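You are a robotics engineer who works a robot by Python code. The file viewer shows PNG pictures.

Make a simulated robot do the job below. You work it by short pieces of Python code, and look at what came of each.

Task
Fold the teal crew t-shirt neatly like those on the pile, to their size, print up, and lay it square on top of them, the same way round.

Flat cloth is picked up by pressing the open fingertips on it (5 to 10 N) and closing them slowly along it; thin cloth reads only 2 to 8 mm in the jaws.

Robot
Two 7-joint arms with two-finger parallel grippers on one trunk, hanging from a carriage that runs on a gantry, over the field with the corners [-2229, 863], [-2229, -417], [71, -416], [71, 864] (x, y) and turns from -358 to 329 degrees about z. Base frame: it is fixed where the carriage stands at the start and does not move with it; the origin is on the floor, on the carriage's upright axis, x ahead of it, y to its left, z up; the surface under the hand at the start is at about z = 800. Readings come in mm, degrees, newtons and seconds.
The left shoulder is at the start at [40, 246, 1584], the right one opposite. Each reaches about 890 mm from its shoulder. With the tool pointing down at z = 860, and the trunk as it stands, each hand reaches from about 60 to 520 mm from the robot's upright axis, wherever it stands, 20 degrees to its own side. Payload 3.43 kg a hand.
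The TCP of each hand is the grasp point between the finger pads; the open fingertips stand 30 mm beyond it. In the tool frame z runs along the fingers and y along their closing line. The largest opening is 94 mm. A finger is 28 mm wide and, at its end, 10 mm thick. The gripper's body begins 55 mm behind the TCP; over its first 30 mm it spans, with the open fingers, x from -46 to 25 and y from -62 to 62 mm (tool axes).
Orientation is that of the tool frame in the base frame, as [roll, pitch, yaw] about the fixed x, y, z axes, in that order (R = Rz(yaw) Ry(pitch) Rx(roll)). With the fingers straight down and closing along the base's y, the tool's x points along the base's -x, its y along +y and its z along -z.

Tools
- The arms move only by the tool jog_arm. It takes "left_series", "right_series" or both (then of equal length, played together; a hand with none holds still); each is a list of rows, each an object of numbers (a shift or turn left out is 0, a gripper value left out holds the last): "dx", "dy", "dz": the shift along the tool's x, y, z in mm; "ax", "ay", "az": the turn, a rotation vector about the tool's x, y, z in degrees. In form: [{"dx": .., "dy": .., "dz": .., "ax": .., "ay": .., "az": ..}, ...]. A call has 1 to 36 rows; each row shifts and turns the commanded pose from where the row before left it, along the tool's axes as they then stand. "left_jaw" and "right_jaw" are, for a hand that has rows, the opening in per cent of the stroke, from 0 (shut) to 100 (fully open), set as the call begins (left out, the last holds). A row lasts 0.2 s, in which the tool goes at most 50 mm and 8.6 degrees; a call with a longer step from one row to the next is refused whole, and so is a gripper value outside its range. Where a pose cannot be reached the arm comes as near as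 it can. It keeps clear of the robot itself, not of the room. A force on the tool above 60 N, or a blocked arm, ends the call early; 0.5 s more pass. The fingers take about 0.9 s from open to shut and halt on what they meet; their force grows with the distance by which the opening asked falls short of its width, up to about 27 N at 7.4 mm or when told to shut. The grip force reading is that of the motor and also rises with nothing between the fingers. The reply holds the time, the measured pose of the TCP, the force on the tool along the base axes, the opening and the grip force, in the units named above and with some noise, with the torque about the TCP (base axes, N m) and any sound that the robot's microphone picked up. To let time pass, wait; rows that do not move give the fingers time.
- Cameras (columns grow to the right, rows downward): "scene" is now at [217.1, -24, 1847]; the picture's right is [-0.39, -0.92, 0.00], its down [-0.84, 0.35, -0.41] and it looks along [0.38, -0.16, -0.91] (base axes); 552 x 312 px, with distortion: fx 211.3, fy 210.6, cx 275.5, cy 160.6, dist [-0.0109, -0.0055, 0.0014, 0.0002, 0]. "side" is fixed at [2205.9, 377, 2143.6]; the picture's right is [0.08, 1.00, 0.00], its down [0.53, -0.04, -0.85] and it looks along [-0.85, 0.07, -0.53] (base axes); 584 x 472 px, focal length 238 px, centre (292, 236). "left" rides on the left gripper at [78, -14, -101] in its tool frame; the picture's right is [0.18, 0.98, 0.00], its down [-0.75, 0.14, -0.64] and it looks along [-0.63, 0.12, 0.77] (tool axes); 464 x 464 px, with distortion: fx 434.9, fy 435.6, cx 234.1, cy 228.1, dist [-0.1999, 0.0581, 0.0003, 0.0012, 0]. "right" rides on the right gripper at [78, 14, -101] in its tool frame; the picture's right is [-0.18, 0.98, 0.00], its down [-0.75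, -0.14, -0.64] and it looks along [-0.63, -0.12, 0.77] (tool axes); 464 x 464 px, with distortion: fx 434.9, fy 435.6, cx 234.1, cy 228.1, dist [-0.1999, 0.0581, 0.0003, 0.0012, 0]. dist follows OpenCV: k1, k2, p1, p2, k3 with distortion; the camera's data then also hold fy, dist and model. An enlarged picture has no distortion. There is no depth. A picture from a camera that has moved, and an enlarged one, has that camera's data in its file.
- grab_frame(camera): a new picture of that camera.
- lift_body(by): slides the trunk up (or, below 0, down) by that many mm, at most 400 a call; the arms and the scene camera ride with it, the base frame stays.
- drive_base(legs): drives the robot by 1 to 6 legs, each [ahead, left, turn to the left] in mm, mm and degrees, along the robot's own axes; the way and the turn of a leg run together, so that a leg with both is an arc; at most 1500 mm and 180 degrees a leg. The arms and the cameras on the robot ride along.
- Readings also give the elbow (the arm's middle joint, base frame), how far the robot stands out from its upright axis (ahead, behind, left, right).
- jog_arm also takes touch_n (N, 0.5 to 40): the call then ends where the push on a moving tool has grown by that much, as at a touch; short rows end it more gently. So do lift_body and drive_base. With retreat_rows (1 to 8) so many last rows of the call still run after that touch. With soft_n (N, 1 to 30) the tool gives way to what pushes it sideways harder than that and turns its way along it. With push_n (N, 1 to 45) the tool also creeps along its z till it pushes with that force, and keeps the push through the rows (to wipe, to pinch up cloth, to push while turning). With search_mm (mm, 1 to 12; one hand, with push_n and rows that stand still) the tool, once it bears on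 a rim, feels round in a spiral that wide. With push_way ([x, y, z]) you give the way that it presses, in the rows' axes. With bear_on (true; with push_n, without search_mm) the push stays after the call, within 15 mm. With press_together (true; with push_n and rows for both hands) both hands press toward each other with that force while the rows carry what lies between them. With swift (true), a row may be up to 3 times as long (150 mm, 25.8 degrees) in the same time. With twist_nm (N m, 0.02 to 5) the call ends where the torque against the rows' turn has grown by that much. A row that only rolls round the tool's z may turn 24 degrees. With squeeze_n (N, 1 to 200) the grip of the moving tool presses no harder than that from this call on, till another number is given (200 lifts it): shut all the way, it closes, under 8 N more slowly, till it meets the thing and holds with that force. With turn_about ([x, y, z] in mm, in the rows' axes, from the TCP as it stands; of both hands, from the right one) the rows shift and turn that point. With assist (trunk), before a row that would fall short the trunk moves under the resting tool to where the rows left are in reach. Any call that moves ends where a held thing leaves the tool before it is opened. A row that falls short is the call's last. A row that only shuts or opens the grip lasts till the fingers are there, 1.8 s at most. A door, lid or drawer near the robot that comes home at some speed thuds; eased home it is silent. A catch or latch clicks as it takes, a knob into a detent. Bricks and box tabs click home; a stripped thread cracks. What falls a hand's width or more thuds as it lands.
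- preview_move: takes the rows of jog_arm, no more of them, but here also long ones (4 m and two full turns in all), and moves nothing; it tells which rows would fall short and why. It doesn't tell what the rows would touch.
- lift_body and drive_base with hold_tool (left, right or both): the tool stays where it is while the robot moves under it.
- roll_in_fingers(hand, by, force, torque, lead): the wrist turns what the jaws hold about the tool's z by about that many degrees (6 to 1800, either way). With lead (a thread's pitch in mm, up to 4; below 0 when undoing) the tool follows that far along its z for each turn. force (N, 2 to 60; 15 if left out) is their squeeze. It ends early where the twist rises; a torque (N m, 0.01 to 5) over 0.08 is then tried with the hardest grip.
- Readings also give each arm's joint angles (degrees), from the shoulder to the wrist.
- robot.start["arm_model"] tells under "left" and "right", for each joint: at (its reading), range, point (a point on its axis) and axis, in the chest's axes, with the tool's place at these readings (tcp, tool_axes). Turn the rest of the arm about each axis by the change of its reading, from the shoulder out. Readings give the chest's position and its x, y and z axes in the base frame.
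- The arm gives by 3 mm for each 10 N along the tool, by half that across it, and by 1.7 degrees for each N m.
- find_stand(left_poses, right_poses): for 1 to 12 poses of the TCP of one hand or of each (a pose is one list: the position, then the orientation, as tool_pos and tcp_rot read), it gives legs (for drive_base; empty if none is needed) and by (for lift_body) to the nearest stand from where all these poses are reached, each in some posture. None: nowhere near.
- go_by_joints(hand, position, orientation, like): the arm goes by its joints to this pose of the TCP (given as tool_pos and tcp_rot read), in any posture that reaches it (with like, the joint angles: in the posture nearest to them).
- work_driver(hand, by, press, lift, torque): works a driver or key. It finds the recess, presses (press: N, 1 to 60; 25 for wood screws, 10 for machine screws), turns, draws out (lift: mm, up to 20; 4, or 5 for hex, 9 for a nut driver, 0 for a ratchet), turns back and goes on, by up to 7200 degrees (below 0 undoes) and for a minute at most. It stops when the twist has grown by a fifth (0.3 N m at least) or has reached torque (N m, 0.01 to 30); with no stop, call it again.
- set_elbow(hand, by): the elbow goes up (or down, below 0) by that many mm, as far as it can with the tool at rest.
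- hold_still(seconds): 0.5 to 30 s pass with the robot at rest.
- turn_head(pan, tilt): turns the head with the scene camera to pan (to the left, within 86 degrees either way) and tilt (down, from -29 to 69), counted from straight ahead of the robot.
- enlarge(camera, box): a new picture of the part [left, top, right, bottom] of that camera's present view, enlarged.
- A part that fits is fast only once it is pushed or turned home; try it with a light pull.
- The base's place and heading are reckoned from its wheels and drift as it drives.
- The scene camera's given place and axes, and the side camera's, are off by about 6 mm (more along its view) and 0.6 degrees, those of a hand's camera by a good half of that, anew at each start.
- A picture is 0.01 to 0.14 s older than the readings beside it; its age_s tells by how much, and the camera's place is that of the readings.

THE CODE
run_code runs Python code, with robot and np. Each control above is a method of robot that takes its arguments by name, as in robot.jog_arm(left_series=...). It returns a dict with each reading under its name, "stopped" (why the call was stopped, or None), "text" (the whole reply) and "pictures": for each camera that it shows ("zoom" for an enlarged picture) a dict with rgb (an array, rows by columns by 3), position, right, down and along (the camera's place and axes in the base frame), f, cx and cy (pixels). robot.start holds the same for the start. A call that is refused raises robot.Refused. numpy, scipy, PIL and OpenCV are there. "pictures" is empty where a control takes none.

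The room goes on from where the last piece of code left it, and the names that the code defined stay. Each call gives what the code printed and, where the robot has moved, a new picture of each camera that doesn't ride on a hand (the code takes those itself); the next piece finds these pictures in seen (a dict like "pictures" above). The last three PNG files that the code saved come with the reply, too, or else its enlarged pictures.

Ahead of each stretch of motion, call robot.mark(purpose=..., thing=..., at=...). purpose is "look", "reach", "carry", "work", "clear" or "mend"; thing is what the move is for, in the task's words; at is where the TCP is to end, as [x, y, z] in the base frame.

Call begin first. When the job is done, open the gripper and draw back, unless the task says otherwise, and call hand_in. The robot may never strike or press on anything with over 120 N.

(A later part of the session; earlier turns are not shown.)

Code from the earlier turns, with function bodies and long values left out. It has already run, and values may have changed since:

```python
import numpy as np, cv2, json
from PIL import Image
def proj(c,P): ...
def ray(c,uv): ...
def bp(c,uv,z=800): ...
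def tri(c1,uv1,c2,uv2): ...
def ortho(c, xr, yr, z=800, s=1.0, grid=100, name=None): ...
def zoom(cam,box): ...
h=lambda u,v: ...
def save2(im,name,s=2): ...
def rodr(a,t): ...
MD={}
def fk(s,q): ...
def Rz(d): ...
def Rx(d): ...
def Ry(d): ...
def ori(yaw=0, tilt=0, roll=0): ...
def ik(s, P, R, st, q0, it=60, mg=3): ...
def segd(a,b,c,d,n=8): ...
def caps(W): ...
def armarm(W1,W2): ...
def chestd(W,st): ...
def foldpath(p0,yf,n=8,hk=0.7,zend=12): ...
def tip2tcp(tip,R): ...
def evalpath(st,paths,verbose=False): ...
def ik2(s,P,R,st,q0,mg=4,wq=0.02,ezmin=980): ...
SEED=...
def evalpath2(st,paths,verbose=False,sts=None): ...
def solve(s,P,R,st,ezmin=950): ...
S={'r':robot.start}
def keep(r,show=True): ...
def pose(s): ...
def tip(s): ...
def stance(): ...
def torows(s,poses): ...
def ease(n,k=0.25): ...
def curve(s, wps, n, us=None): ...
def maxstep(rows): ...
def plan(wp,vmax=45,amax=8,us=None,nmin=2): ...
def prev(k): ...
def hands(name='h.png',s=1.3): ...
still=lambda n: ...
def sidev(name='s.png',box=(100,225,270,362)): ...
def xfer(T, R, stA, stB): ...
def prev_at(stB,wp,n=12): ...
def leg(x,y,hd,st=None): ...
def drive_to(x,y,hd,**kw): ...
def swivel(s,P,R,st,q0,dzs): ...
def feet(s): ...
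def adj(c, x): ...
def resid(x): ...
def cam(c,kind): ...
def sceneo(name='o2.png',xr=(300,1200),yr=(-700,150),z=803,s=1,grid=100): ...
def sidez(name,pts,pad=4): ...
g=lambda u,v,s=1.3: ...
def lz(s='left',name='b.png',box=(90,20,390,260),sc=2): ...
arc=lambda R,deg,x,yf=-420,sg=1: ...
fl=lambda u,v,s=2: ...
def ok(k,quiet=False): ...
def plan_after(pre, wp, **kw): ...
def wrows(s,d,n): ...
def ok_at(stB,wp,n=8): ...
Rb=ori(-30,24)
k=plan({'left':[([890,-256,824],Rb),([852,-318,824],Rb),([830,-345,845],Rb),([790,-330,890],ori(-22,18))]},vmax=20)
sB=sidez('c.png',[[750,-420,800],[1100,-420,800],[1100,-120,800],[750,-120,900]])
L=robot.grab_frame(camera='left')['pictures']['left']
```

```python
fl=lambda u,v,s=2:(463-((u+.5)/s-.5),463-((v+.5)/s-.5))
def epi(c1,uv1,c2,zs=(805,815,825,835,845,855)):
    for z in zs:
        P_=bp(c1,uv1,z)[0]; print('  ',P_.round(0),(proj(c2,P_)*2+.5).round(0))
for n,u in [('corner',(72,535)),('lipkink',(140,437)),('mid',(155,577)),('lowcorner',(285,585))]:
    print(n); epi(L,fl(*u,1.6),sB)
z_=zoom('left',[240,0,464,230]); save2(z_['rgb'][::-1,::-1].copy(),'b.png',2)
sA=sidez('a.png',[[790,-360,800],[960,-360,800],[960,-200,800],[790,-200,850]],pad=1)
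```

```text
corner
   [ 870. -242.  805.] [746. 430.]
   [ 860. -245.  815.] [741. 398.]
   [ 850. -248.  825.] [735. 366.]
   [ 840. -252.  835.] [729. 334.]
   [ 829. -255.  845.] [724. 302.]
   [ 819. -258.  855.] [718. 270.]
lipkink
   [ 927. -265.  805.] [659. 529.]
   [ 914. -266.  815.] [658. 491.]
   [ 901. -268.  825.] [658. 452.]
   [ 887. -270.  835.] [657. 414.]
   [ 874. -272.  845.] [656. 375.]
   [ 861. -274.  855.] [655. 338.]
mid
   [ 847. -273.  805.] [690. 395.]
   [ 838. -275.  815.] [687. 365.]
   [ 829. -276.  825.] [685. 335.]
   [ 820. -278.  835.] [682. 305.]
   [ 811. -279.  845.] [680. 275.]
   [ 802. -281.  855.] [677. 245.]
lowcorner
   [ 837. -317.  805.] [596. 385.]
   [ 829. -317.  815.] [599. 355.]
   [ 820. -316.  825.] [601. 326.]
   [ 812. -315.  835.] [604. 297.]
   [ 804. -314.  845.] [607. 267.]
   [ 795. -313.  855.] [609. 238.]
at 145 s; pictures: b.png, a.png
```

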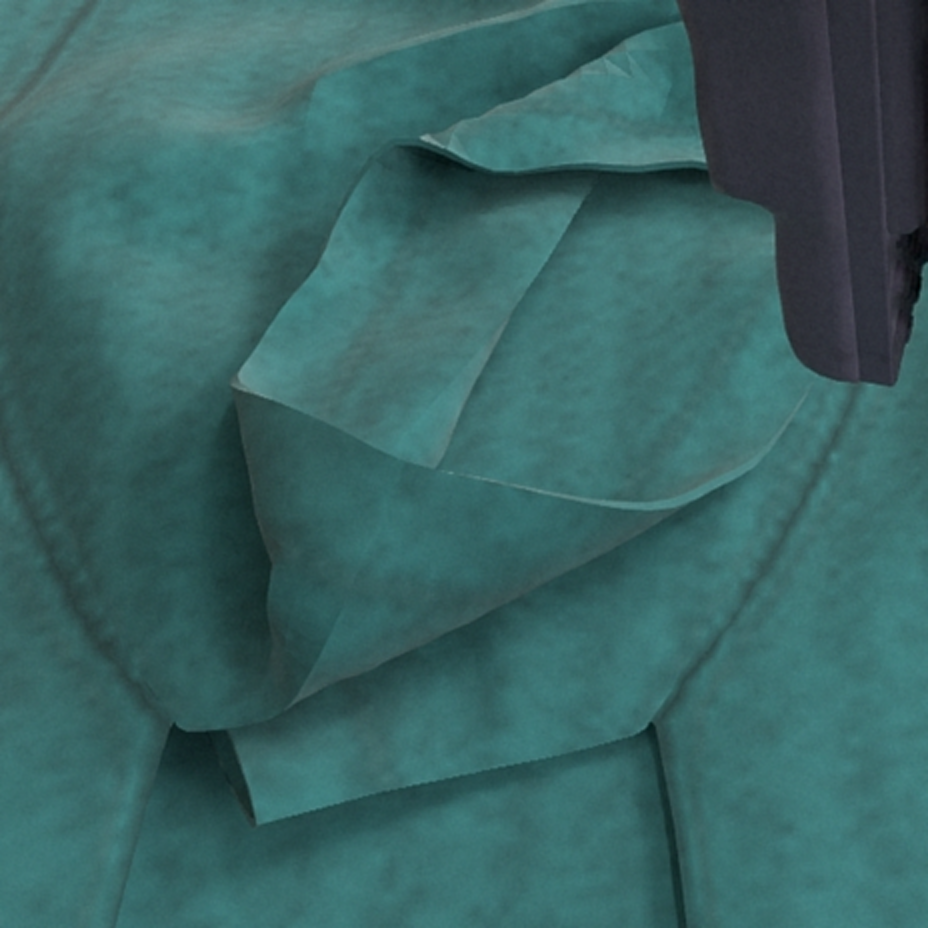

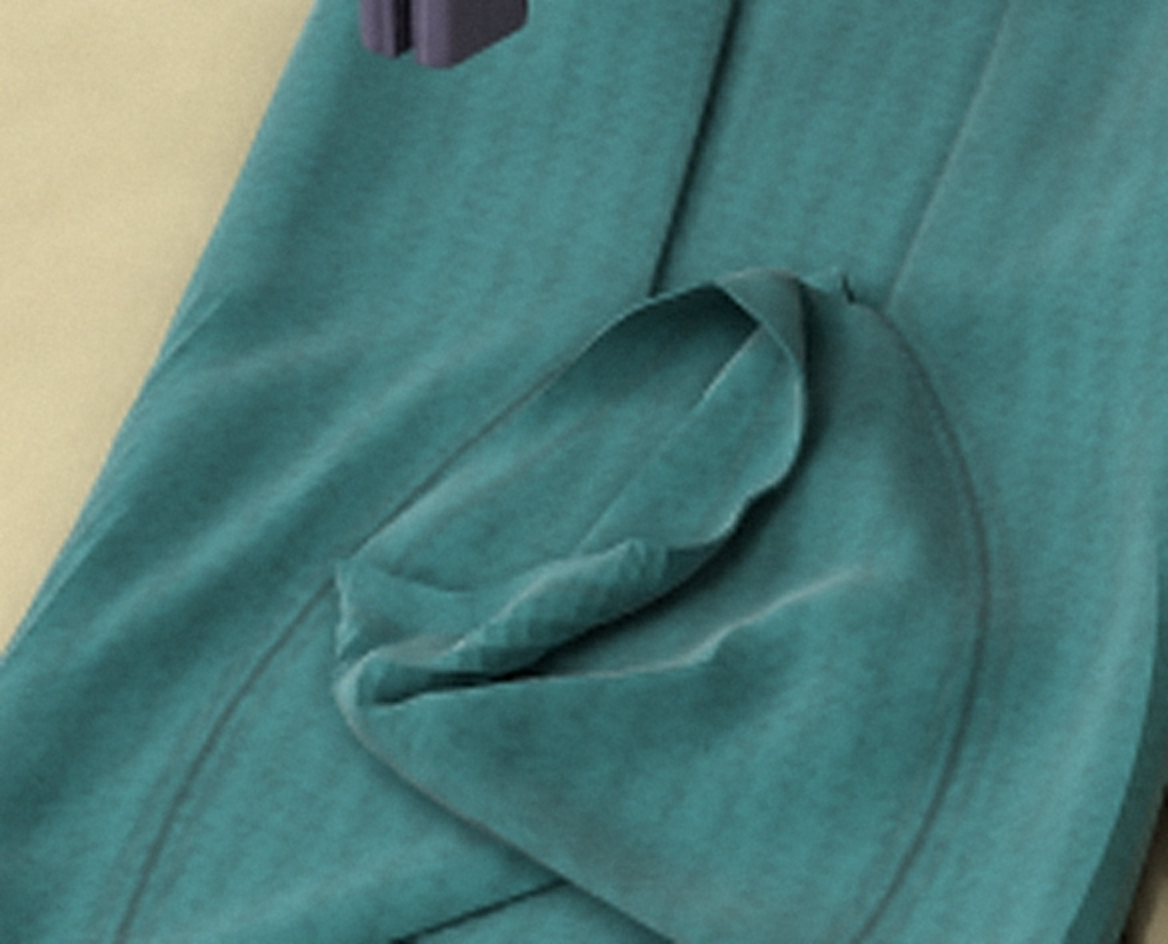

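```python
Rb=ori(-25,20)
k=plan({'left':[([870,-255,868],ori(-24,20)),([900,-229,836],Rb),([893,-231,821.5],Rb),([860,-254,821],Rb),([800,-295,821],Rb),([775,-305,840],Rb),([735,-285,890],ori(-20,14))]},vmax=24)
if ok(k): r=keep(robot.jog_arm(**k))
sB=sidez('c.png',[[750,-420,800],[1100,-420,800],[1100,-120,800],[750,-120,900]])
L=robot.grab_frame(camera='left')['pictures']['left']; save2(L['rgb'][::-1,::-1].copy(),'b.png',1.6)
```

```text
rows 25 every row is in reach
stopped: None t 150.8 base [65.5, -272.2, -30.0] chest [66.4, -272.2, 1303.7]
  left tip [ 734.5 -285.5  890. ] rot [179.9, 14.2, 159.9] F [0.4, -0.2, -1.0] w 4.1 g 0.1 q [ 25.  -1.  20.  87. -49. -99.  38.] el [375.0, -157.0, 1009.0]
  right tip [ 429.2 -466.2  879.1] rot [179.7, 13.8, 179.9] F [0.6, 0.7, -0.4] w 30.3 g 0.1 q [   4.   -4.  -33.  110.   -8. -101.   11.] el [38.0, -496.0, 969.0]
at 151 s; pictures: scene, side, c.png, b.png
```

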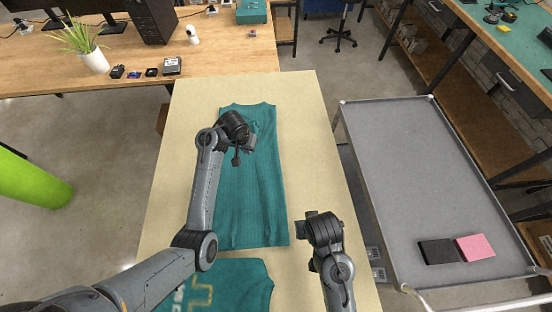

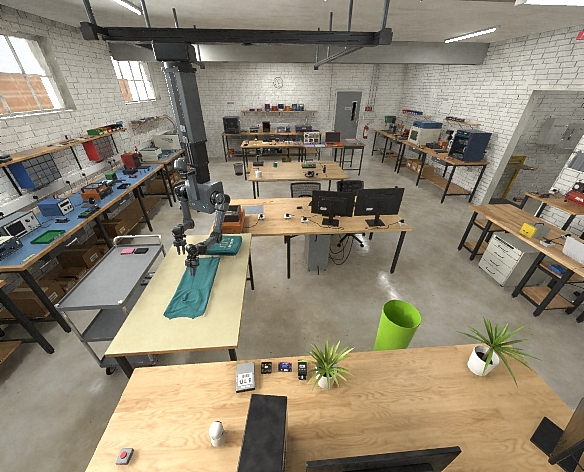

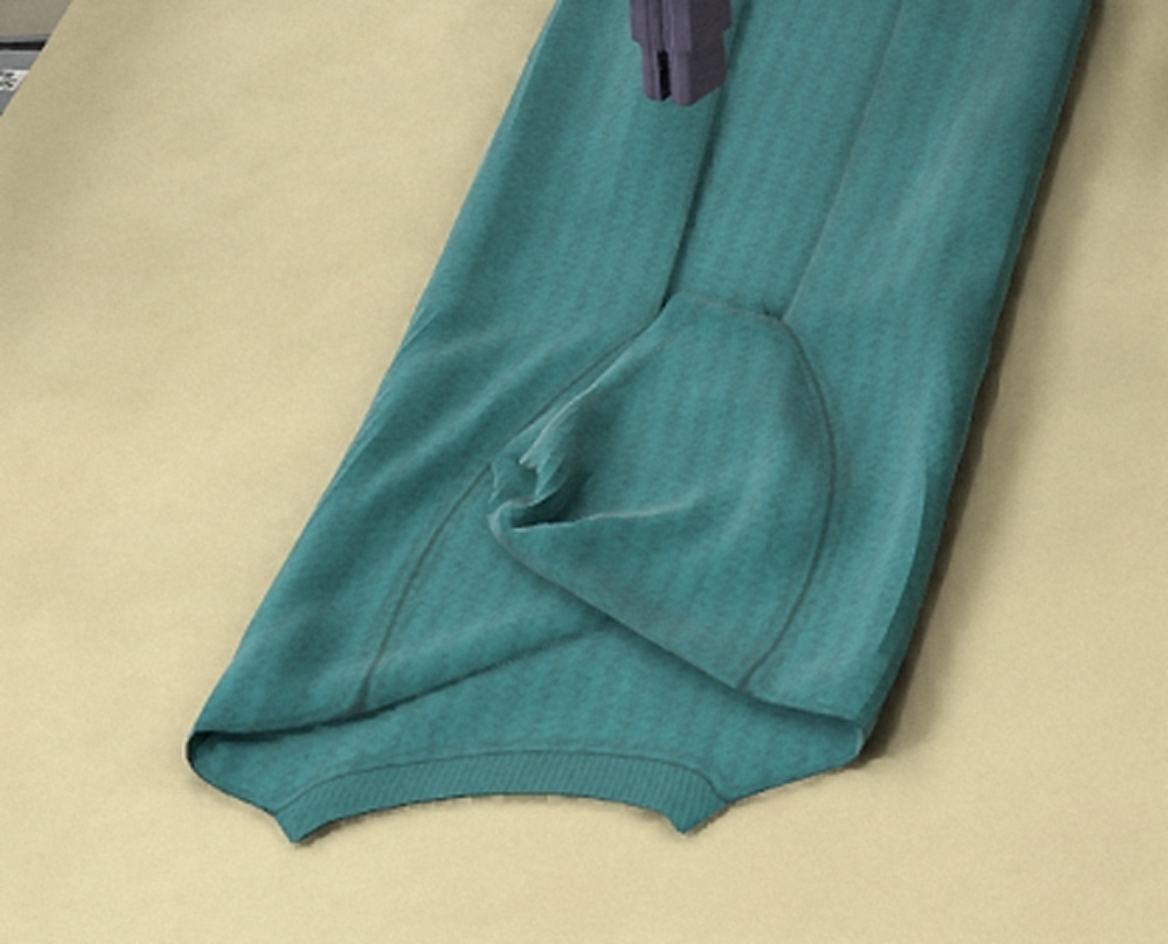

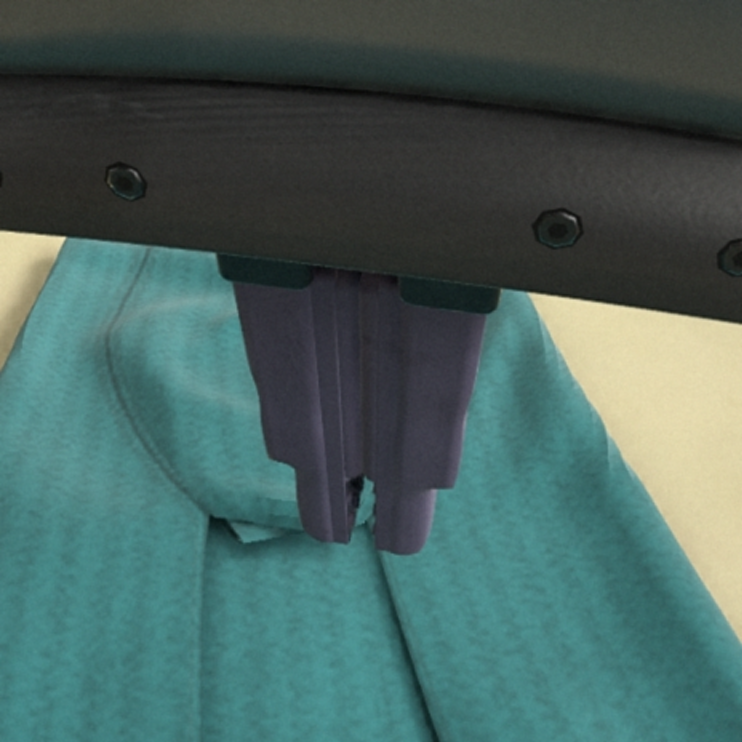

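```python
robot.mark(purpose='reach',thing='teal crew t-shirt (hem corners of the folded strip)',at=[425,-385,834])
r=keep(robot.lift_body(by=80),False)
r=keep(drive_to(66,-278,0))
r=keep(robot.turn_head(pan=0,tilt=62),False)
zz=sceneo(xr=(300,1150),yr=(-560,0),s=1.2,grid=50)
Rv=ori(-90,0)
k=plan({'left':[([520,-90,930],ori(-45,4)),([425,-171,850],Rv)],'right':[([445,-345,915],ori(-35,4)),([424,-386,850],Rv)]},vmax=40,us=[0,0.5,1])
ok(k)
```

```text
stopped: None t 154.3 base [63.9, -279.3, 0.0] chest [65.7, -278.5, 1383.4]
  left tip [652.5  42.  969.5] rot [179.9, 14.2, -170.3] F [-1.4, -1.6, -1.5] w 4.1 g 0.2 q [ 26.  -1.  21.  86. -54. -99.  42.] el [280.0, -26.0, 1091.0]
  right tip [ 476.8 -267.1  958.9] rot [179.8, 13.8, -150.2] F [-1.1, 1.2, 0.6] w 30.3 g 0.0 q [   3.   -4.  -33.  110.   -8. -101.   11.] el [152.0, -487.0, 1048.0]
rows 21 left hand would fall short: row 5, 6, 7, 8, 9, 10, 11 (row 5: the arm would meet the robot's body; short by 17.0 mm and 5.0 degrees; another posture of the arm reaches the last pose; with assist the robot looks for a place from wh
at 156 s; pictures: scene, side, o2.png
```

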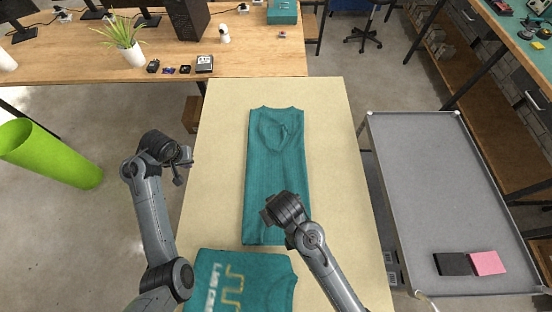

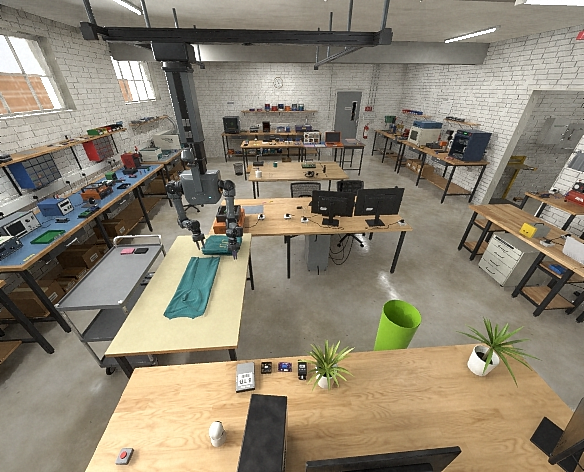

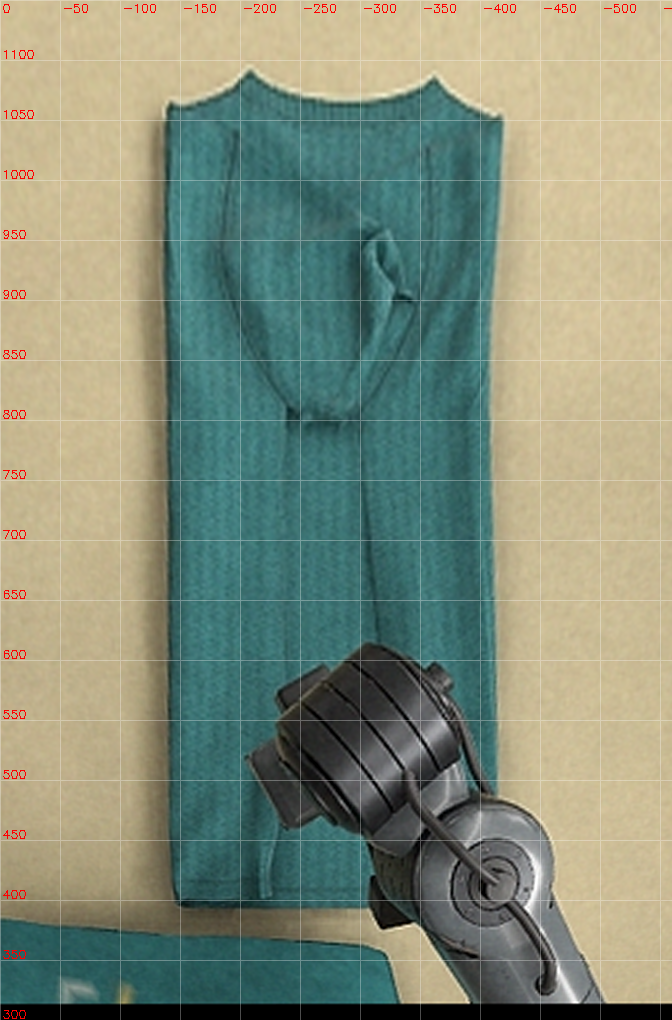

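```python
import inspect
zz=sceneo('o2.png',xr=(0,1200),yr=(-700,150),z=803,s=0.9)
c=robot.grab_frame(camera='scene')['pictures']['scene']; save2(c['rgb'],'sc.png',2)
z2=sidez('sd.png',[[0,150,800],[0,-680,800],[1200,150,800],[1200,-680,800],[0,0,1400]],pad=6)
print(SEED); print(MD['left']['rg'],MD['right']['rg'])
```

```text
{'left': [array([  50.,   10.,  -20.,   60.,    0., -100.,    0.]), array([ 55.,  10., -70.,  80., -50., -60.,   0.]), array([  55.,    0.,  -70.,   80.,   50., -100.,    0.])], 'right': [array([  50.,   10.,  -20.,   60.,    0., -100.,    0.]), array([ 55.,  10., -70.,  80., -50., -60.,   0.]), array([  55.,    0.,  -70.,   80.,   50., -100.,    0.])]}
[[ -66.  170.]
 [ -23.  147.]
 [-147.  147.]
 [   2.  144.]
 [ -84.   84.]
 [-115.  115.]
 [-172.  172.]] [[ -66.  170.]
 [ -23.  147.]
 [-147.  147.]
 [   2.  144.]
 [ -84.   84.]
 [-115.  115.]
 [-172.  172.]]
at 156 s; pictures: o2.png, sc.png, sd.png
```

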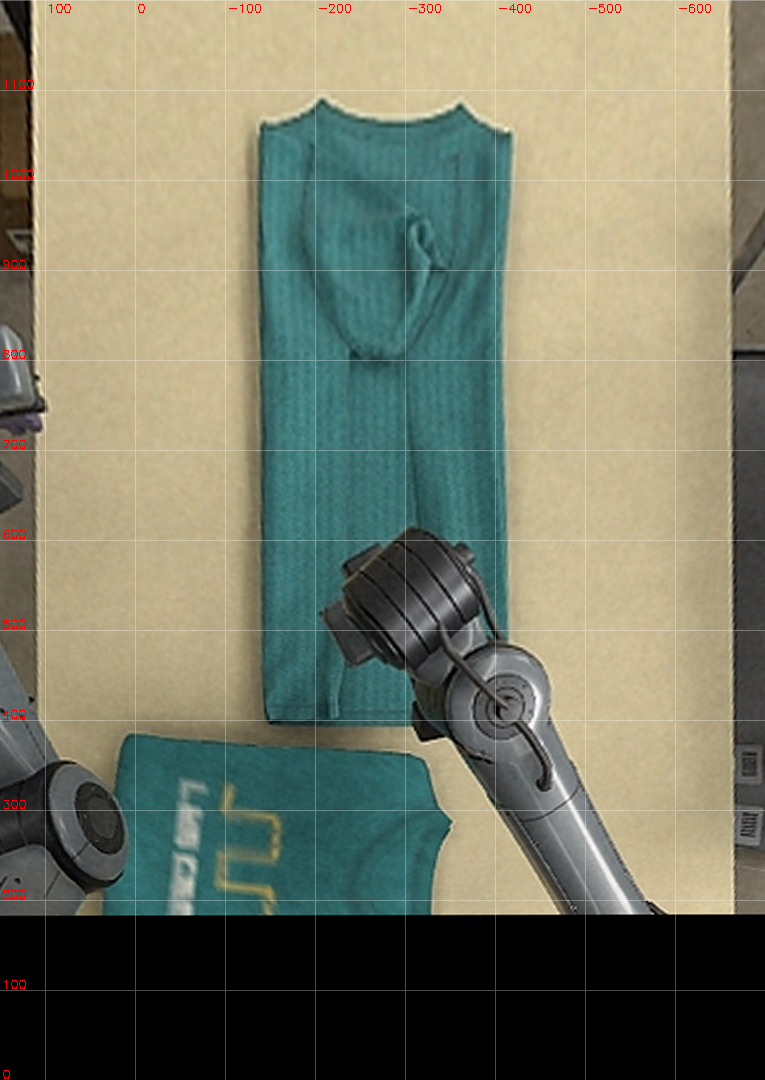

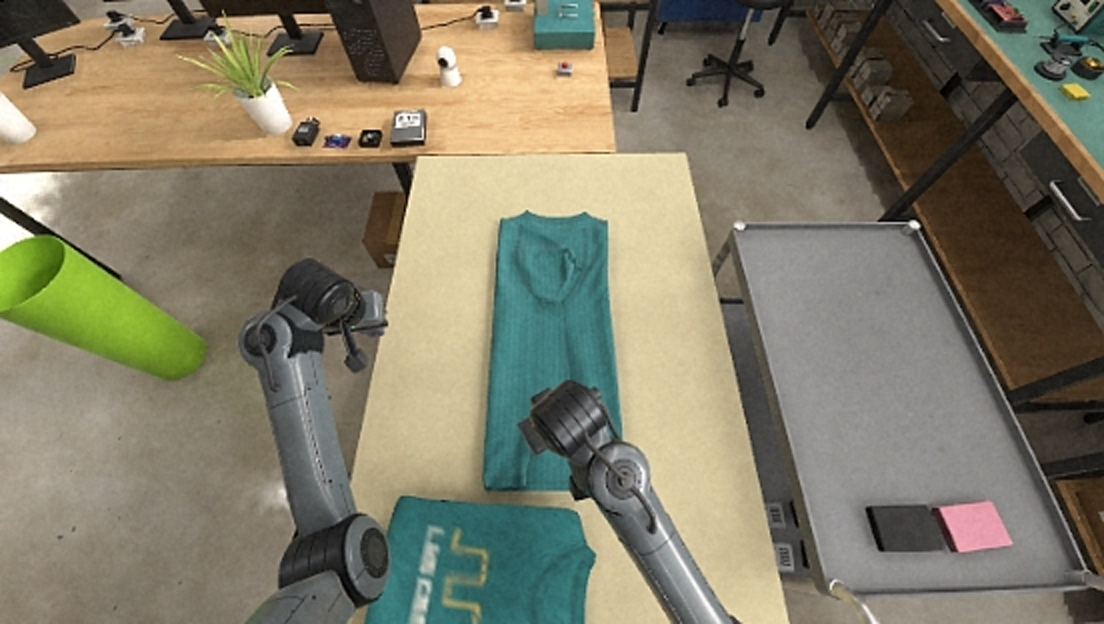

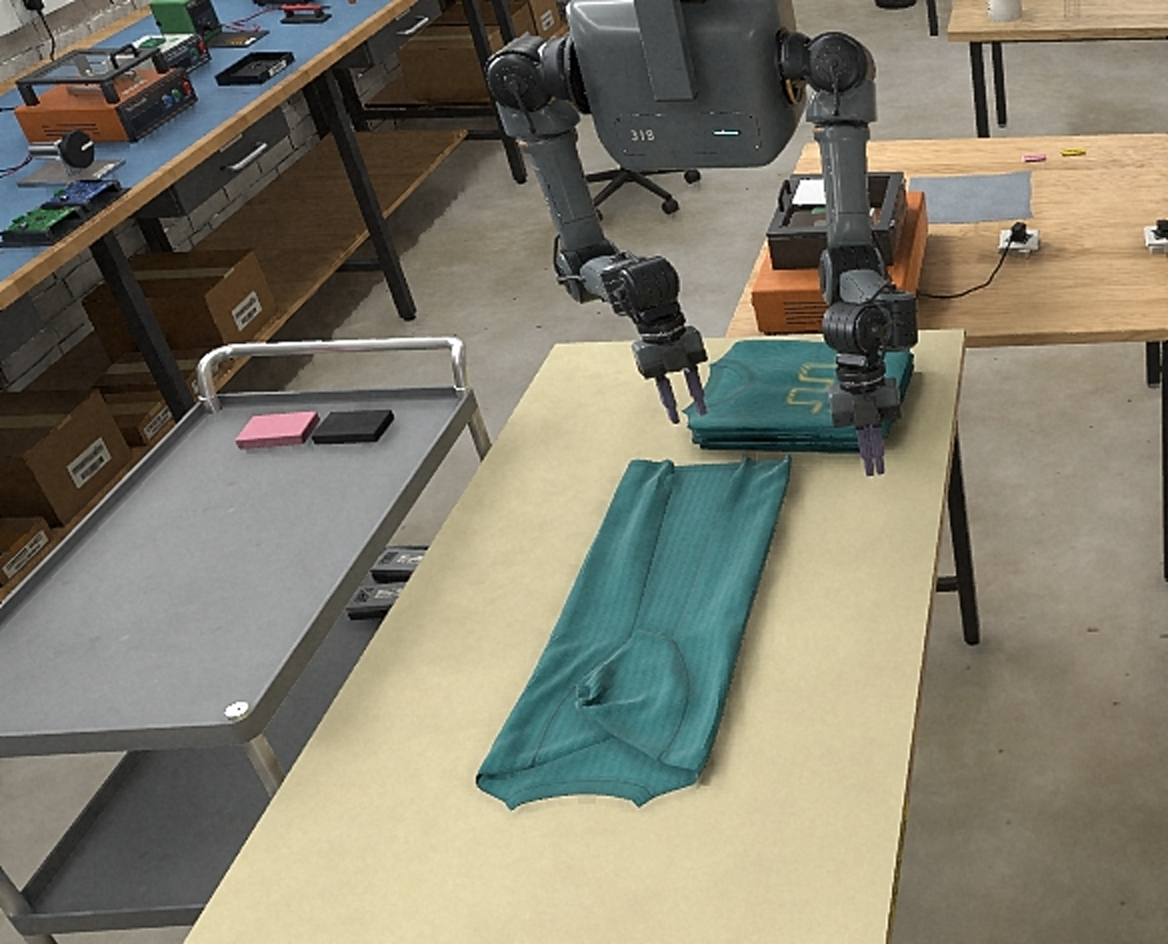

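```python
st=stance()
for s,T in (('left',[425,-171,850]),('right',[424,-386,850])):
    R=ori(-90,0); q,e,W,lm,cd=solve(s,tip2tcp(T,R),R,st); print(s,q.round(),round(e,1),W[3].round(),round(lm),round(cd))
V={
'A':{'left':[([560,-70,900],ori(-30,10)),([425,-171,850],ori(-90,0))],'right':[([445,-345,915],ori(-35,4)),([424,-386,850],ori(-90,0))]},
'B':{'left':[([520,-30,900],ori(-70,0)),([425,-171,850],ori(-90,0))],'right':[([445,-345,915],ori(-35,4)),([424,-386,850],ori(-90,0))]},
'C':{'left':[([540,-120,900],ori(-10,10)),([425,-171,850],ori(-90,0))],'right':[([445,-345,915],ori(-35,4)),([424,-386,850],ori(-90,0))]},
}
for n,wp in V.items():
    k=plan(wp,vmax=40,us=[0,.5,1]); print(n,len(k['left_series']),robot.preview_move(**k)['text'][:700])
k=plan({'left':V['A']['left']},vmax=40,us=[0,.5,1]); print('left only',robot.preview_move(**k)['text'][:700])
```

```text
left [  66.   27. -105.  101.  -68.  -25.   72.] 0.0 [ 392.   94. 1249.] 16 89
right [  66.   27. -105.  101.  -68.  -25. -108.] 0.0 [ 391. -651. 1250.] 16 90
A 21 every row is in reach
B 26 every row is in reach
C 25 every row is in reach
left only every row is in reach
at 156 s; pictures: scene, side
```

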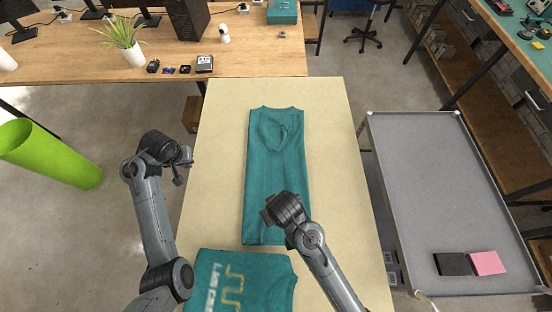

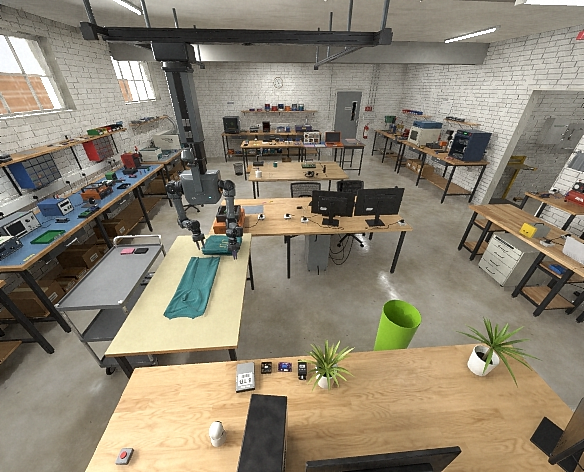

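```python
robot.mark(purpose='reach',thing='hem corners of the teal t-shirt',at=[423,-278,840])
k=plan(V['A'],vmax=42,us=[0,.5,1])
if ok(k):
    keep(robot.jog_arm(**k,left_jaw=49,right_jaw=49))
    L,R_=hands('h.png')
    a=ortho(L,(340,520),(-270,-90),z=806,s=3,grid=20); b=ortho(R_,(340,520),(-470,-290),z=806,s=3,grid=20)
    Image.fromarray(np.hstack([a,b])).save('o.png')
```

```text
rows 21 every row is in reach
stopped: None t 161.5 base [63.8, -279.2, 0.0] chest [65.9, -278.2, 1383.6]
  left tip [ 424.9 -170.8  849.9] rot [179.9, 0.1, 90.0] F [-0.1, -0.3, -1.9] w 46.6 g 0.0 q [  -8.   -2.  -14.  106.  -26. -100.  -50.] el [88.0, -54.0, 1045.0]
  right tip [ 424.9 -386.4  850.1] rot [180.0, 0.0, 89.9] F [-1.0, 1.0, 0.2] w 46.2 g 0.2 q [  -2.    9.  -36.  105.   34. -100.   92.] el [118.0, -557.0, 1045.0]
at 161 s; pictures: scene, side, h.png, o.png
```

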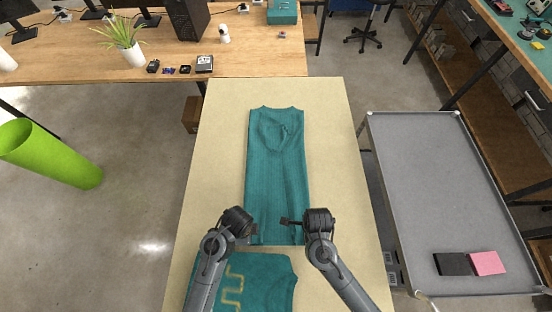

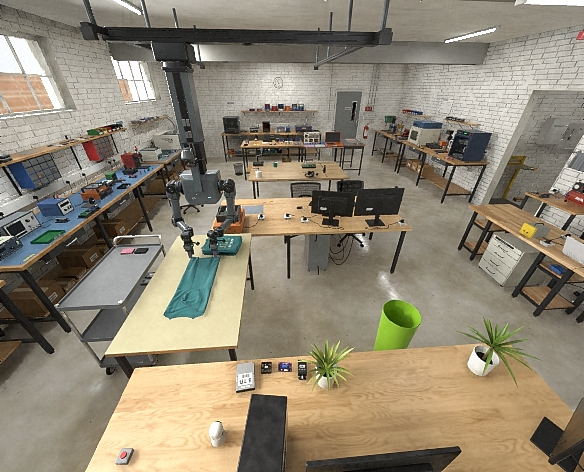

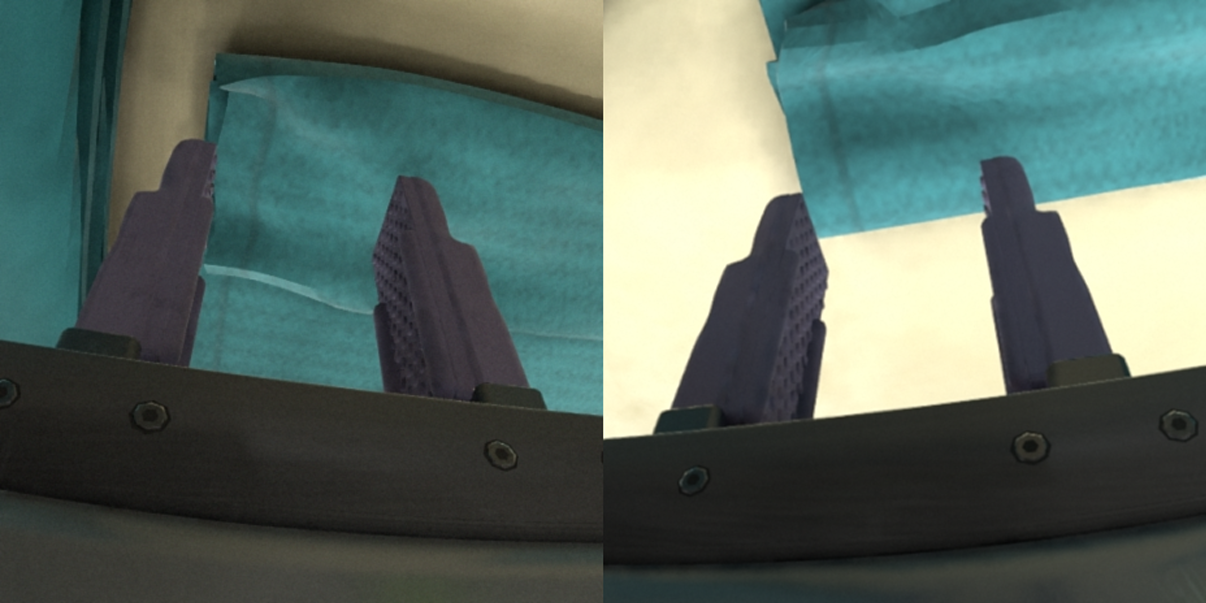

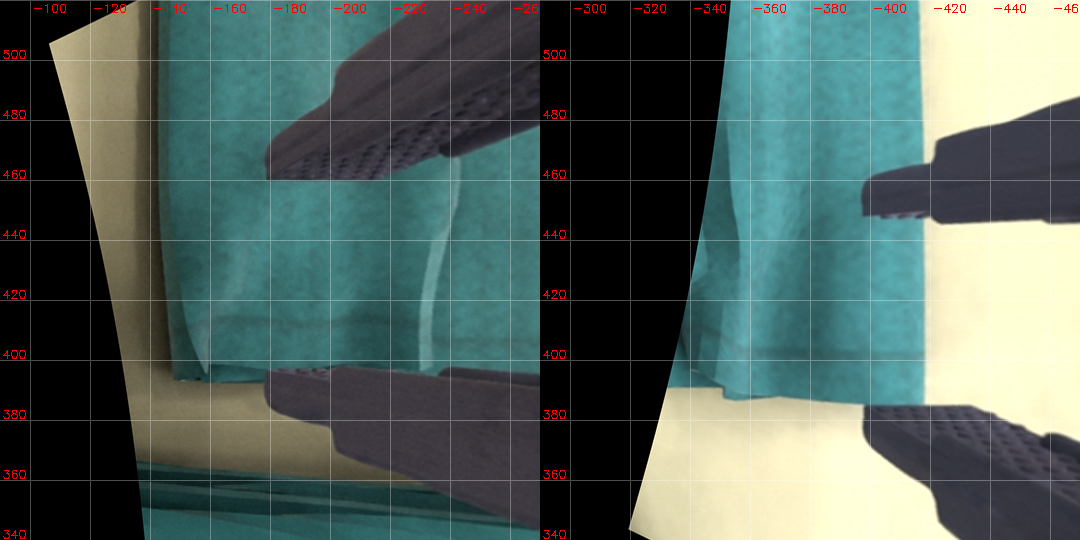

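```python
robot.mark(purpose='reach',thing='hem corners of the teal t-shirt',at=[423,-278,836])
k=plan({'left':[([426,-172,810],ori(-90))],'right':[([420,-388,810],ori(-90))]},vmax=14)
if ok(k):
    keep(robot.jog_arm(**k))
    keep(robot.jog_arm(left_series=still(5),right_series=still(5),push_n=7))
    hands('h0.png')
```

```text
rows 4 every row is in reach
stopped: None t 162.7 base [63.8, -279.3, 0.0] chest [65.7, -278.2, 1383.7]
  left tip [ 426.2 -172.5  810.4] rot [179.9, 0.2, 90.1] F [0.4, 0.3, 2.1] w 46.6 g 0.1 q [ -7.   1. -17.  99. -25. -93. -48.] el [96.0, -38.0, 1044.0]
  right tip [ 419.  -387.3  809.4] rot [180.0, 0.0, 90.0] F [0.4, -0.7, -0.7] w 46.2 g 0.1 q [ -5.   5. -32. 100.  34. -93.  89.] el [102.0, -539.0, 1044.0]
stopped: None t 164.0 base [63.8, -279.2, 0.0] chest [65.9, -278.1, 1383.7]
  left tip [ 426.3 -172.6  805.9] rot [-180.0, 0.2, 90.0] F [-0.1, -0.3, 2.2] w 46.6 g 0.0 q [ -7.   1. -17.  99. -25. -92. -48.] el [97.0, -36.0, 1044.0]
  right tip [ 420.1 -387.1  804.8] rot [180.0, -0.1, 90.1] F [-0.5, 0.3, 7.3] w 46.2 g 0.1 q [ -5.   5. -32.  99.  34. -92.  88.] el [101.0, -535.0, 1044.0]
at 164 s; pictures: scene, side, h0.png
```

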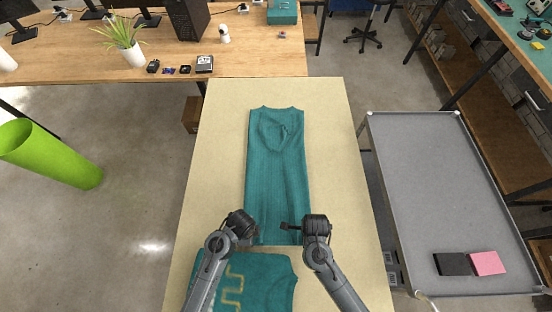

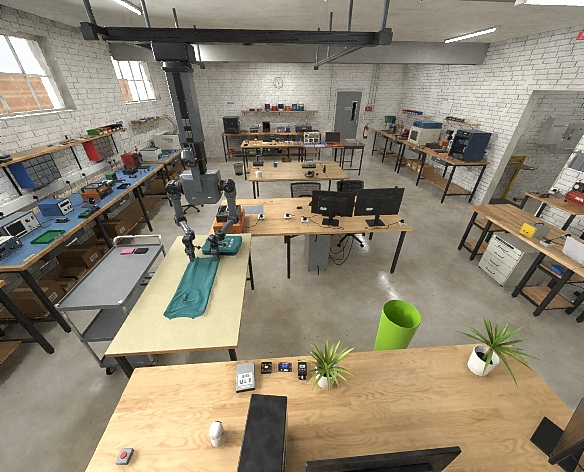

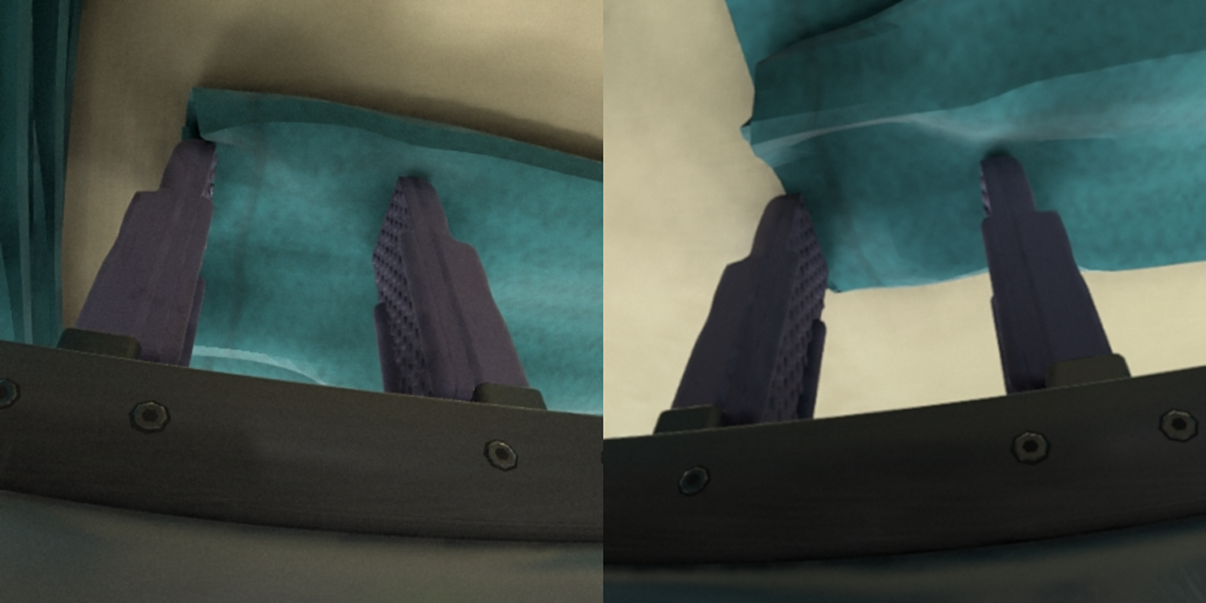

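```python
keep(robot.jog_arm(left_series=still(3),right_series=still(3),push_n=7))
if S['r']['left_ft_force'][2]>4 and S['r']['right_ft_force'][2]>4:
    keep(robot.jog_arm(left_series=still(15),right_series=still(15),left_jaw=0,right_jaw=0,push_n=7,squeeze_n=7))
hands('h0.png')
```

```text
stopped: None t 164.8 base [63.8, -279.2, 0.0] chest [66.0, -278.1, 1383.7]
  left tip [ 426.4 -172.5  805. ] rot [179.9, 0.2, 90.1] F [-1.4, -1.2, 6.1] w 46.6 g 0.0 q [ -7.   1. -17.  98. -25. -92. -48.] el [96.0, -36.0, 1044.0]
  right tip [ 420.1 -387.1  804.9] rot [180.0, -0.2, 90.1] F [-0.6, 0.4, 6.8] w 46.2 g 0.0 q [ -5.   5. -32.  99.  34. -92.  88.] el [101.0, -535.0, 1044.0]
stopped: None t 171.6 base [63.8, -279.3, 0.0] chest [66.2, -278.3, 1383.6]
  left tip [ 427.3 -172.6  804.5] rot [179.7, 0.4, 90.1] F [0.1, -0.2, 7.4] w 3.1 g 9.9 q [ -7.   1. -17.  98. -25. -92. -48.] el [96.0, -35.0, 1044.0]
  right tip [ 421.  -387.2  805.3] rot [180.0, 0.0, 90.2] F [1.4, -0.4, 6.5] w 5.1 g 8.3 q [ -5.   5. -32.  99.  34. -92.  88.] el [102.0, -536.0, 1044.0]
at 172 s; pictures: scene, side, h0.png
```

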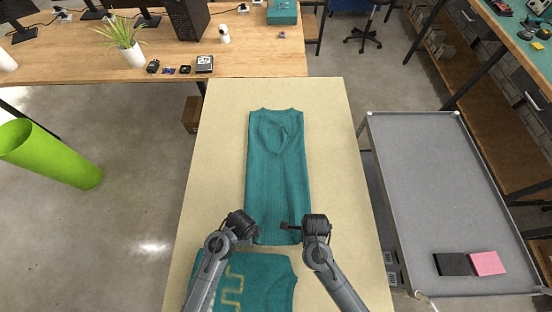

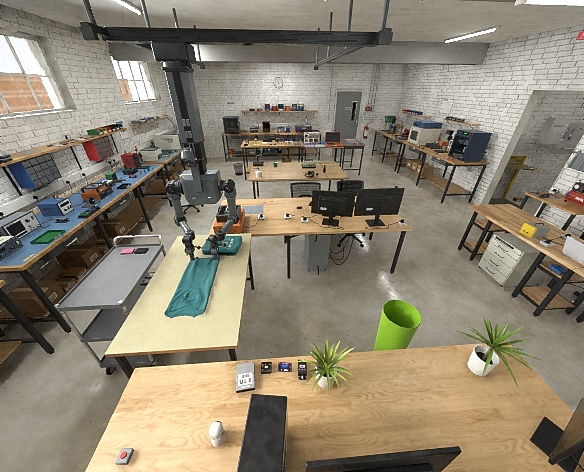

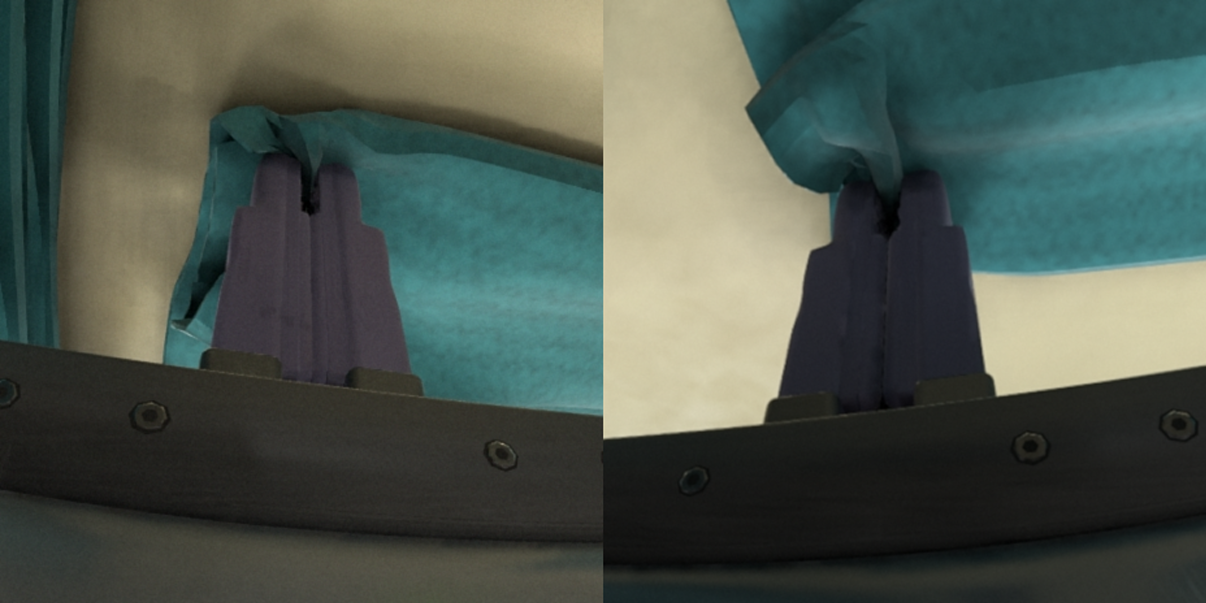

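```python
a=zoom('left',[110,60,330,300]); b=zoom('right',[100,30,320,270])
save2(np.hstack([a['rgb'],b['rgb']]),'hz.png',1.3)
zz=sceneo('o2.png',xr=(300,1150),yr=(-520,-40),z=805,s=1.2)
z2=sidez('sd.png',[[330,-80,800],[330,-480,800],[600,-80,800],[600,-480,800],[400,-200,950]],pad=3)
```

```text
at 172 s; pictures: hz.png, o2.png, sd.png
```

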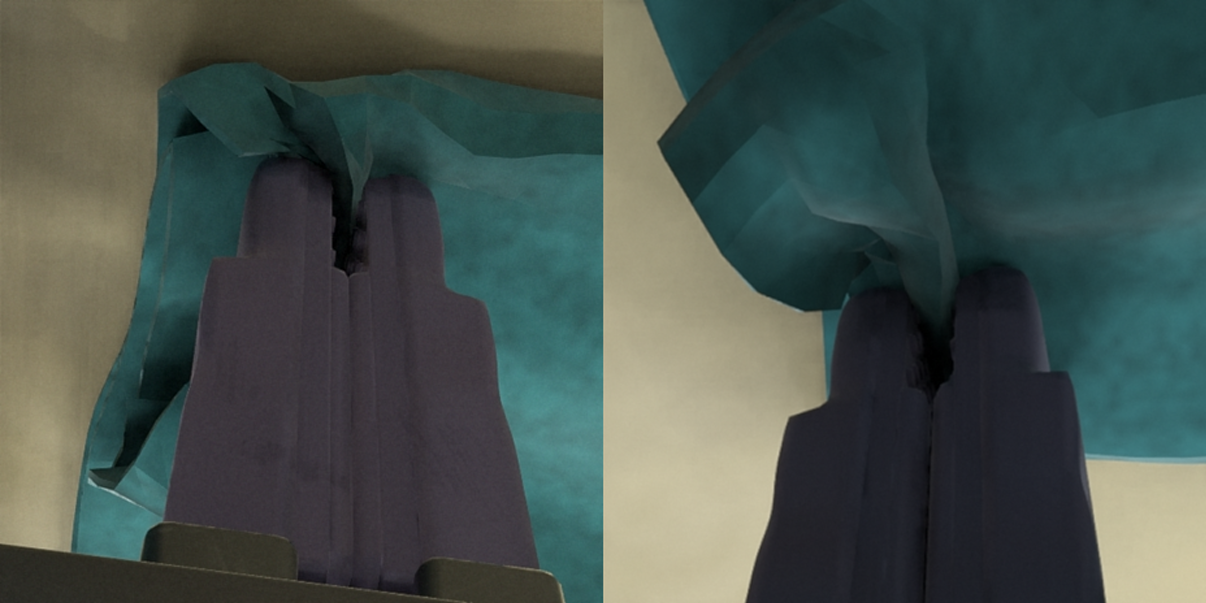

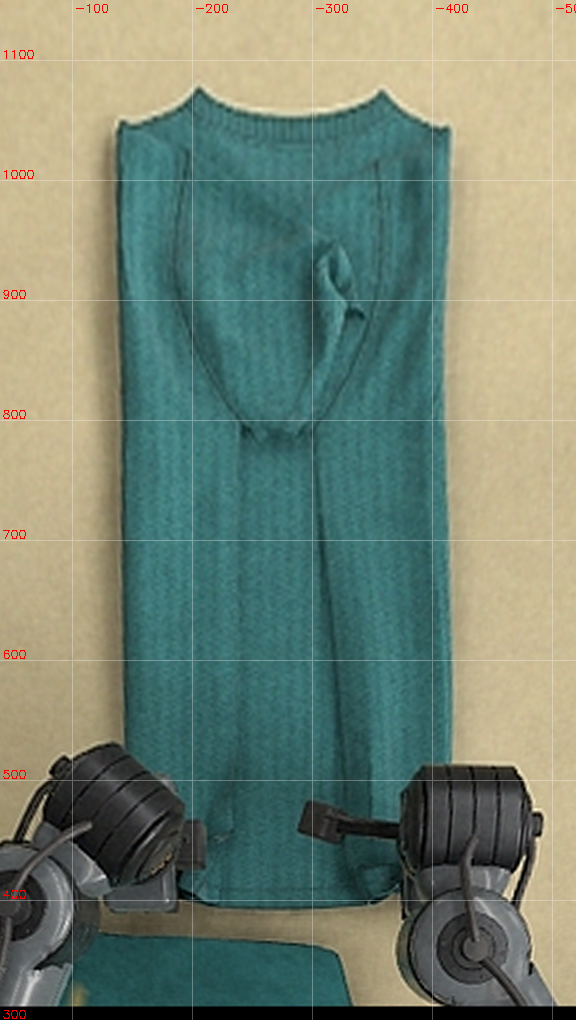

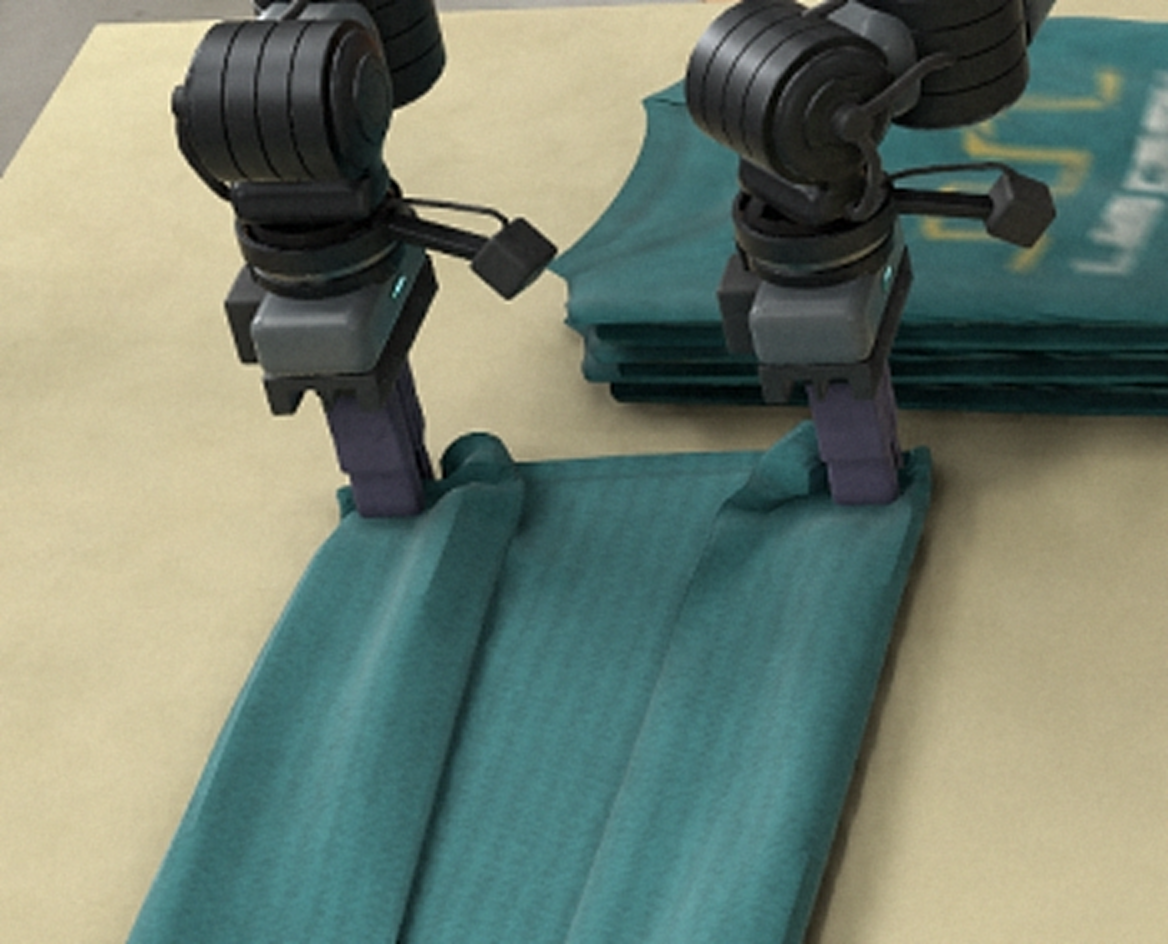

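```python
robot.mark(purpose='work',thing='hem of the teal t-shirt (fold it up to the shoulders)',at=[420,-279,885])
l=tip('left'); r=tip('right')
k=plan_after({'left':still(2),'right':still(2)},{'left':[([l[0]-2,l[1]+1,855],ori(-90))],'right':[([r[0]-2,r[1]-1,855],ori(-90))]},vmax=16)
if ok(k):
    keep(robot.jog_arm(**k,left_jaw=0,right_jaw=0,squeeze_n=25))
hands('h0.png')
z2=sidez('sd.png',[[330,-80,800],[330,-480,800],[600,-80,800],[600,-480,800],[400,-200,950]],pad=3)
zz=sceneo('o2.png',xr=(300,700),yr=(-520,-40),z=830,s=2)
```

```text
rows 6 every row is in reach
stopped: None t 173.3 base [63.8, -279.2, 0.0] chest [65.6, -278.1, 1383.6]
  left tip [ 424.3 -170.6  853. ] rot [-179.4, -0.5, 89.6] F [-1.2, 0.4, -1.6] w 2.7 g 9.1 q [  -8.   -3.  -14.  106.  -26. -101.  -50.] el [91.0, -56.0, 1045.0]
  right tip [ 416.6 -388.2  852.1] rot [179.9, -0.1, 89.8] F [0.7, 1.5, -0.2] w 3.9 g 27.0 q [  -3.   10.  -36.  107.   36. -101.   92.] el [113.0, -564.0, 1046.0]
at 174 s; pictures: scene, side, h0.png, sd.png, o2.png
```

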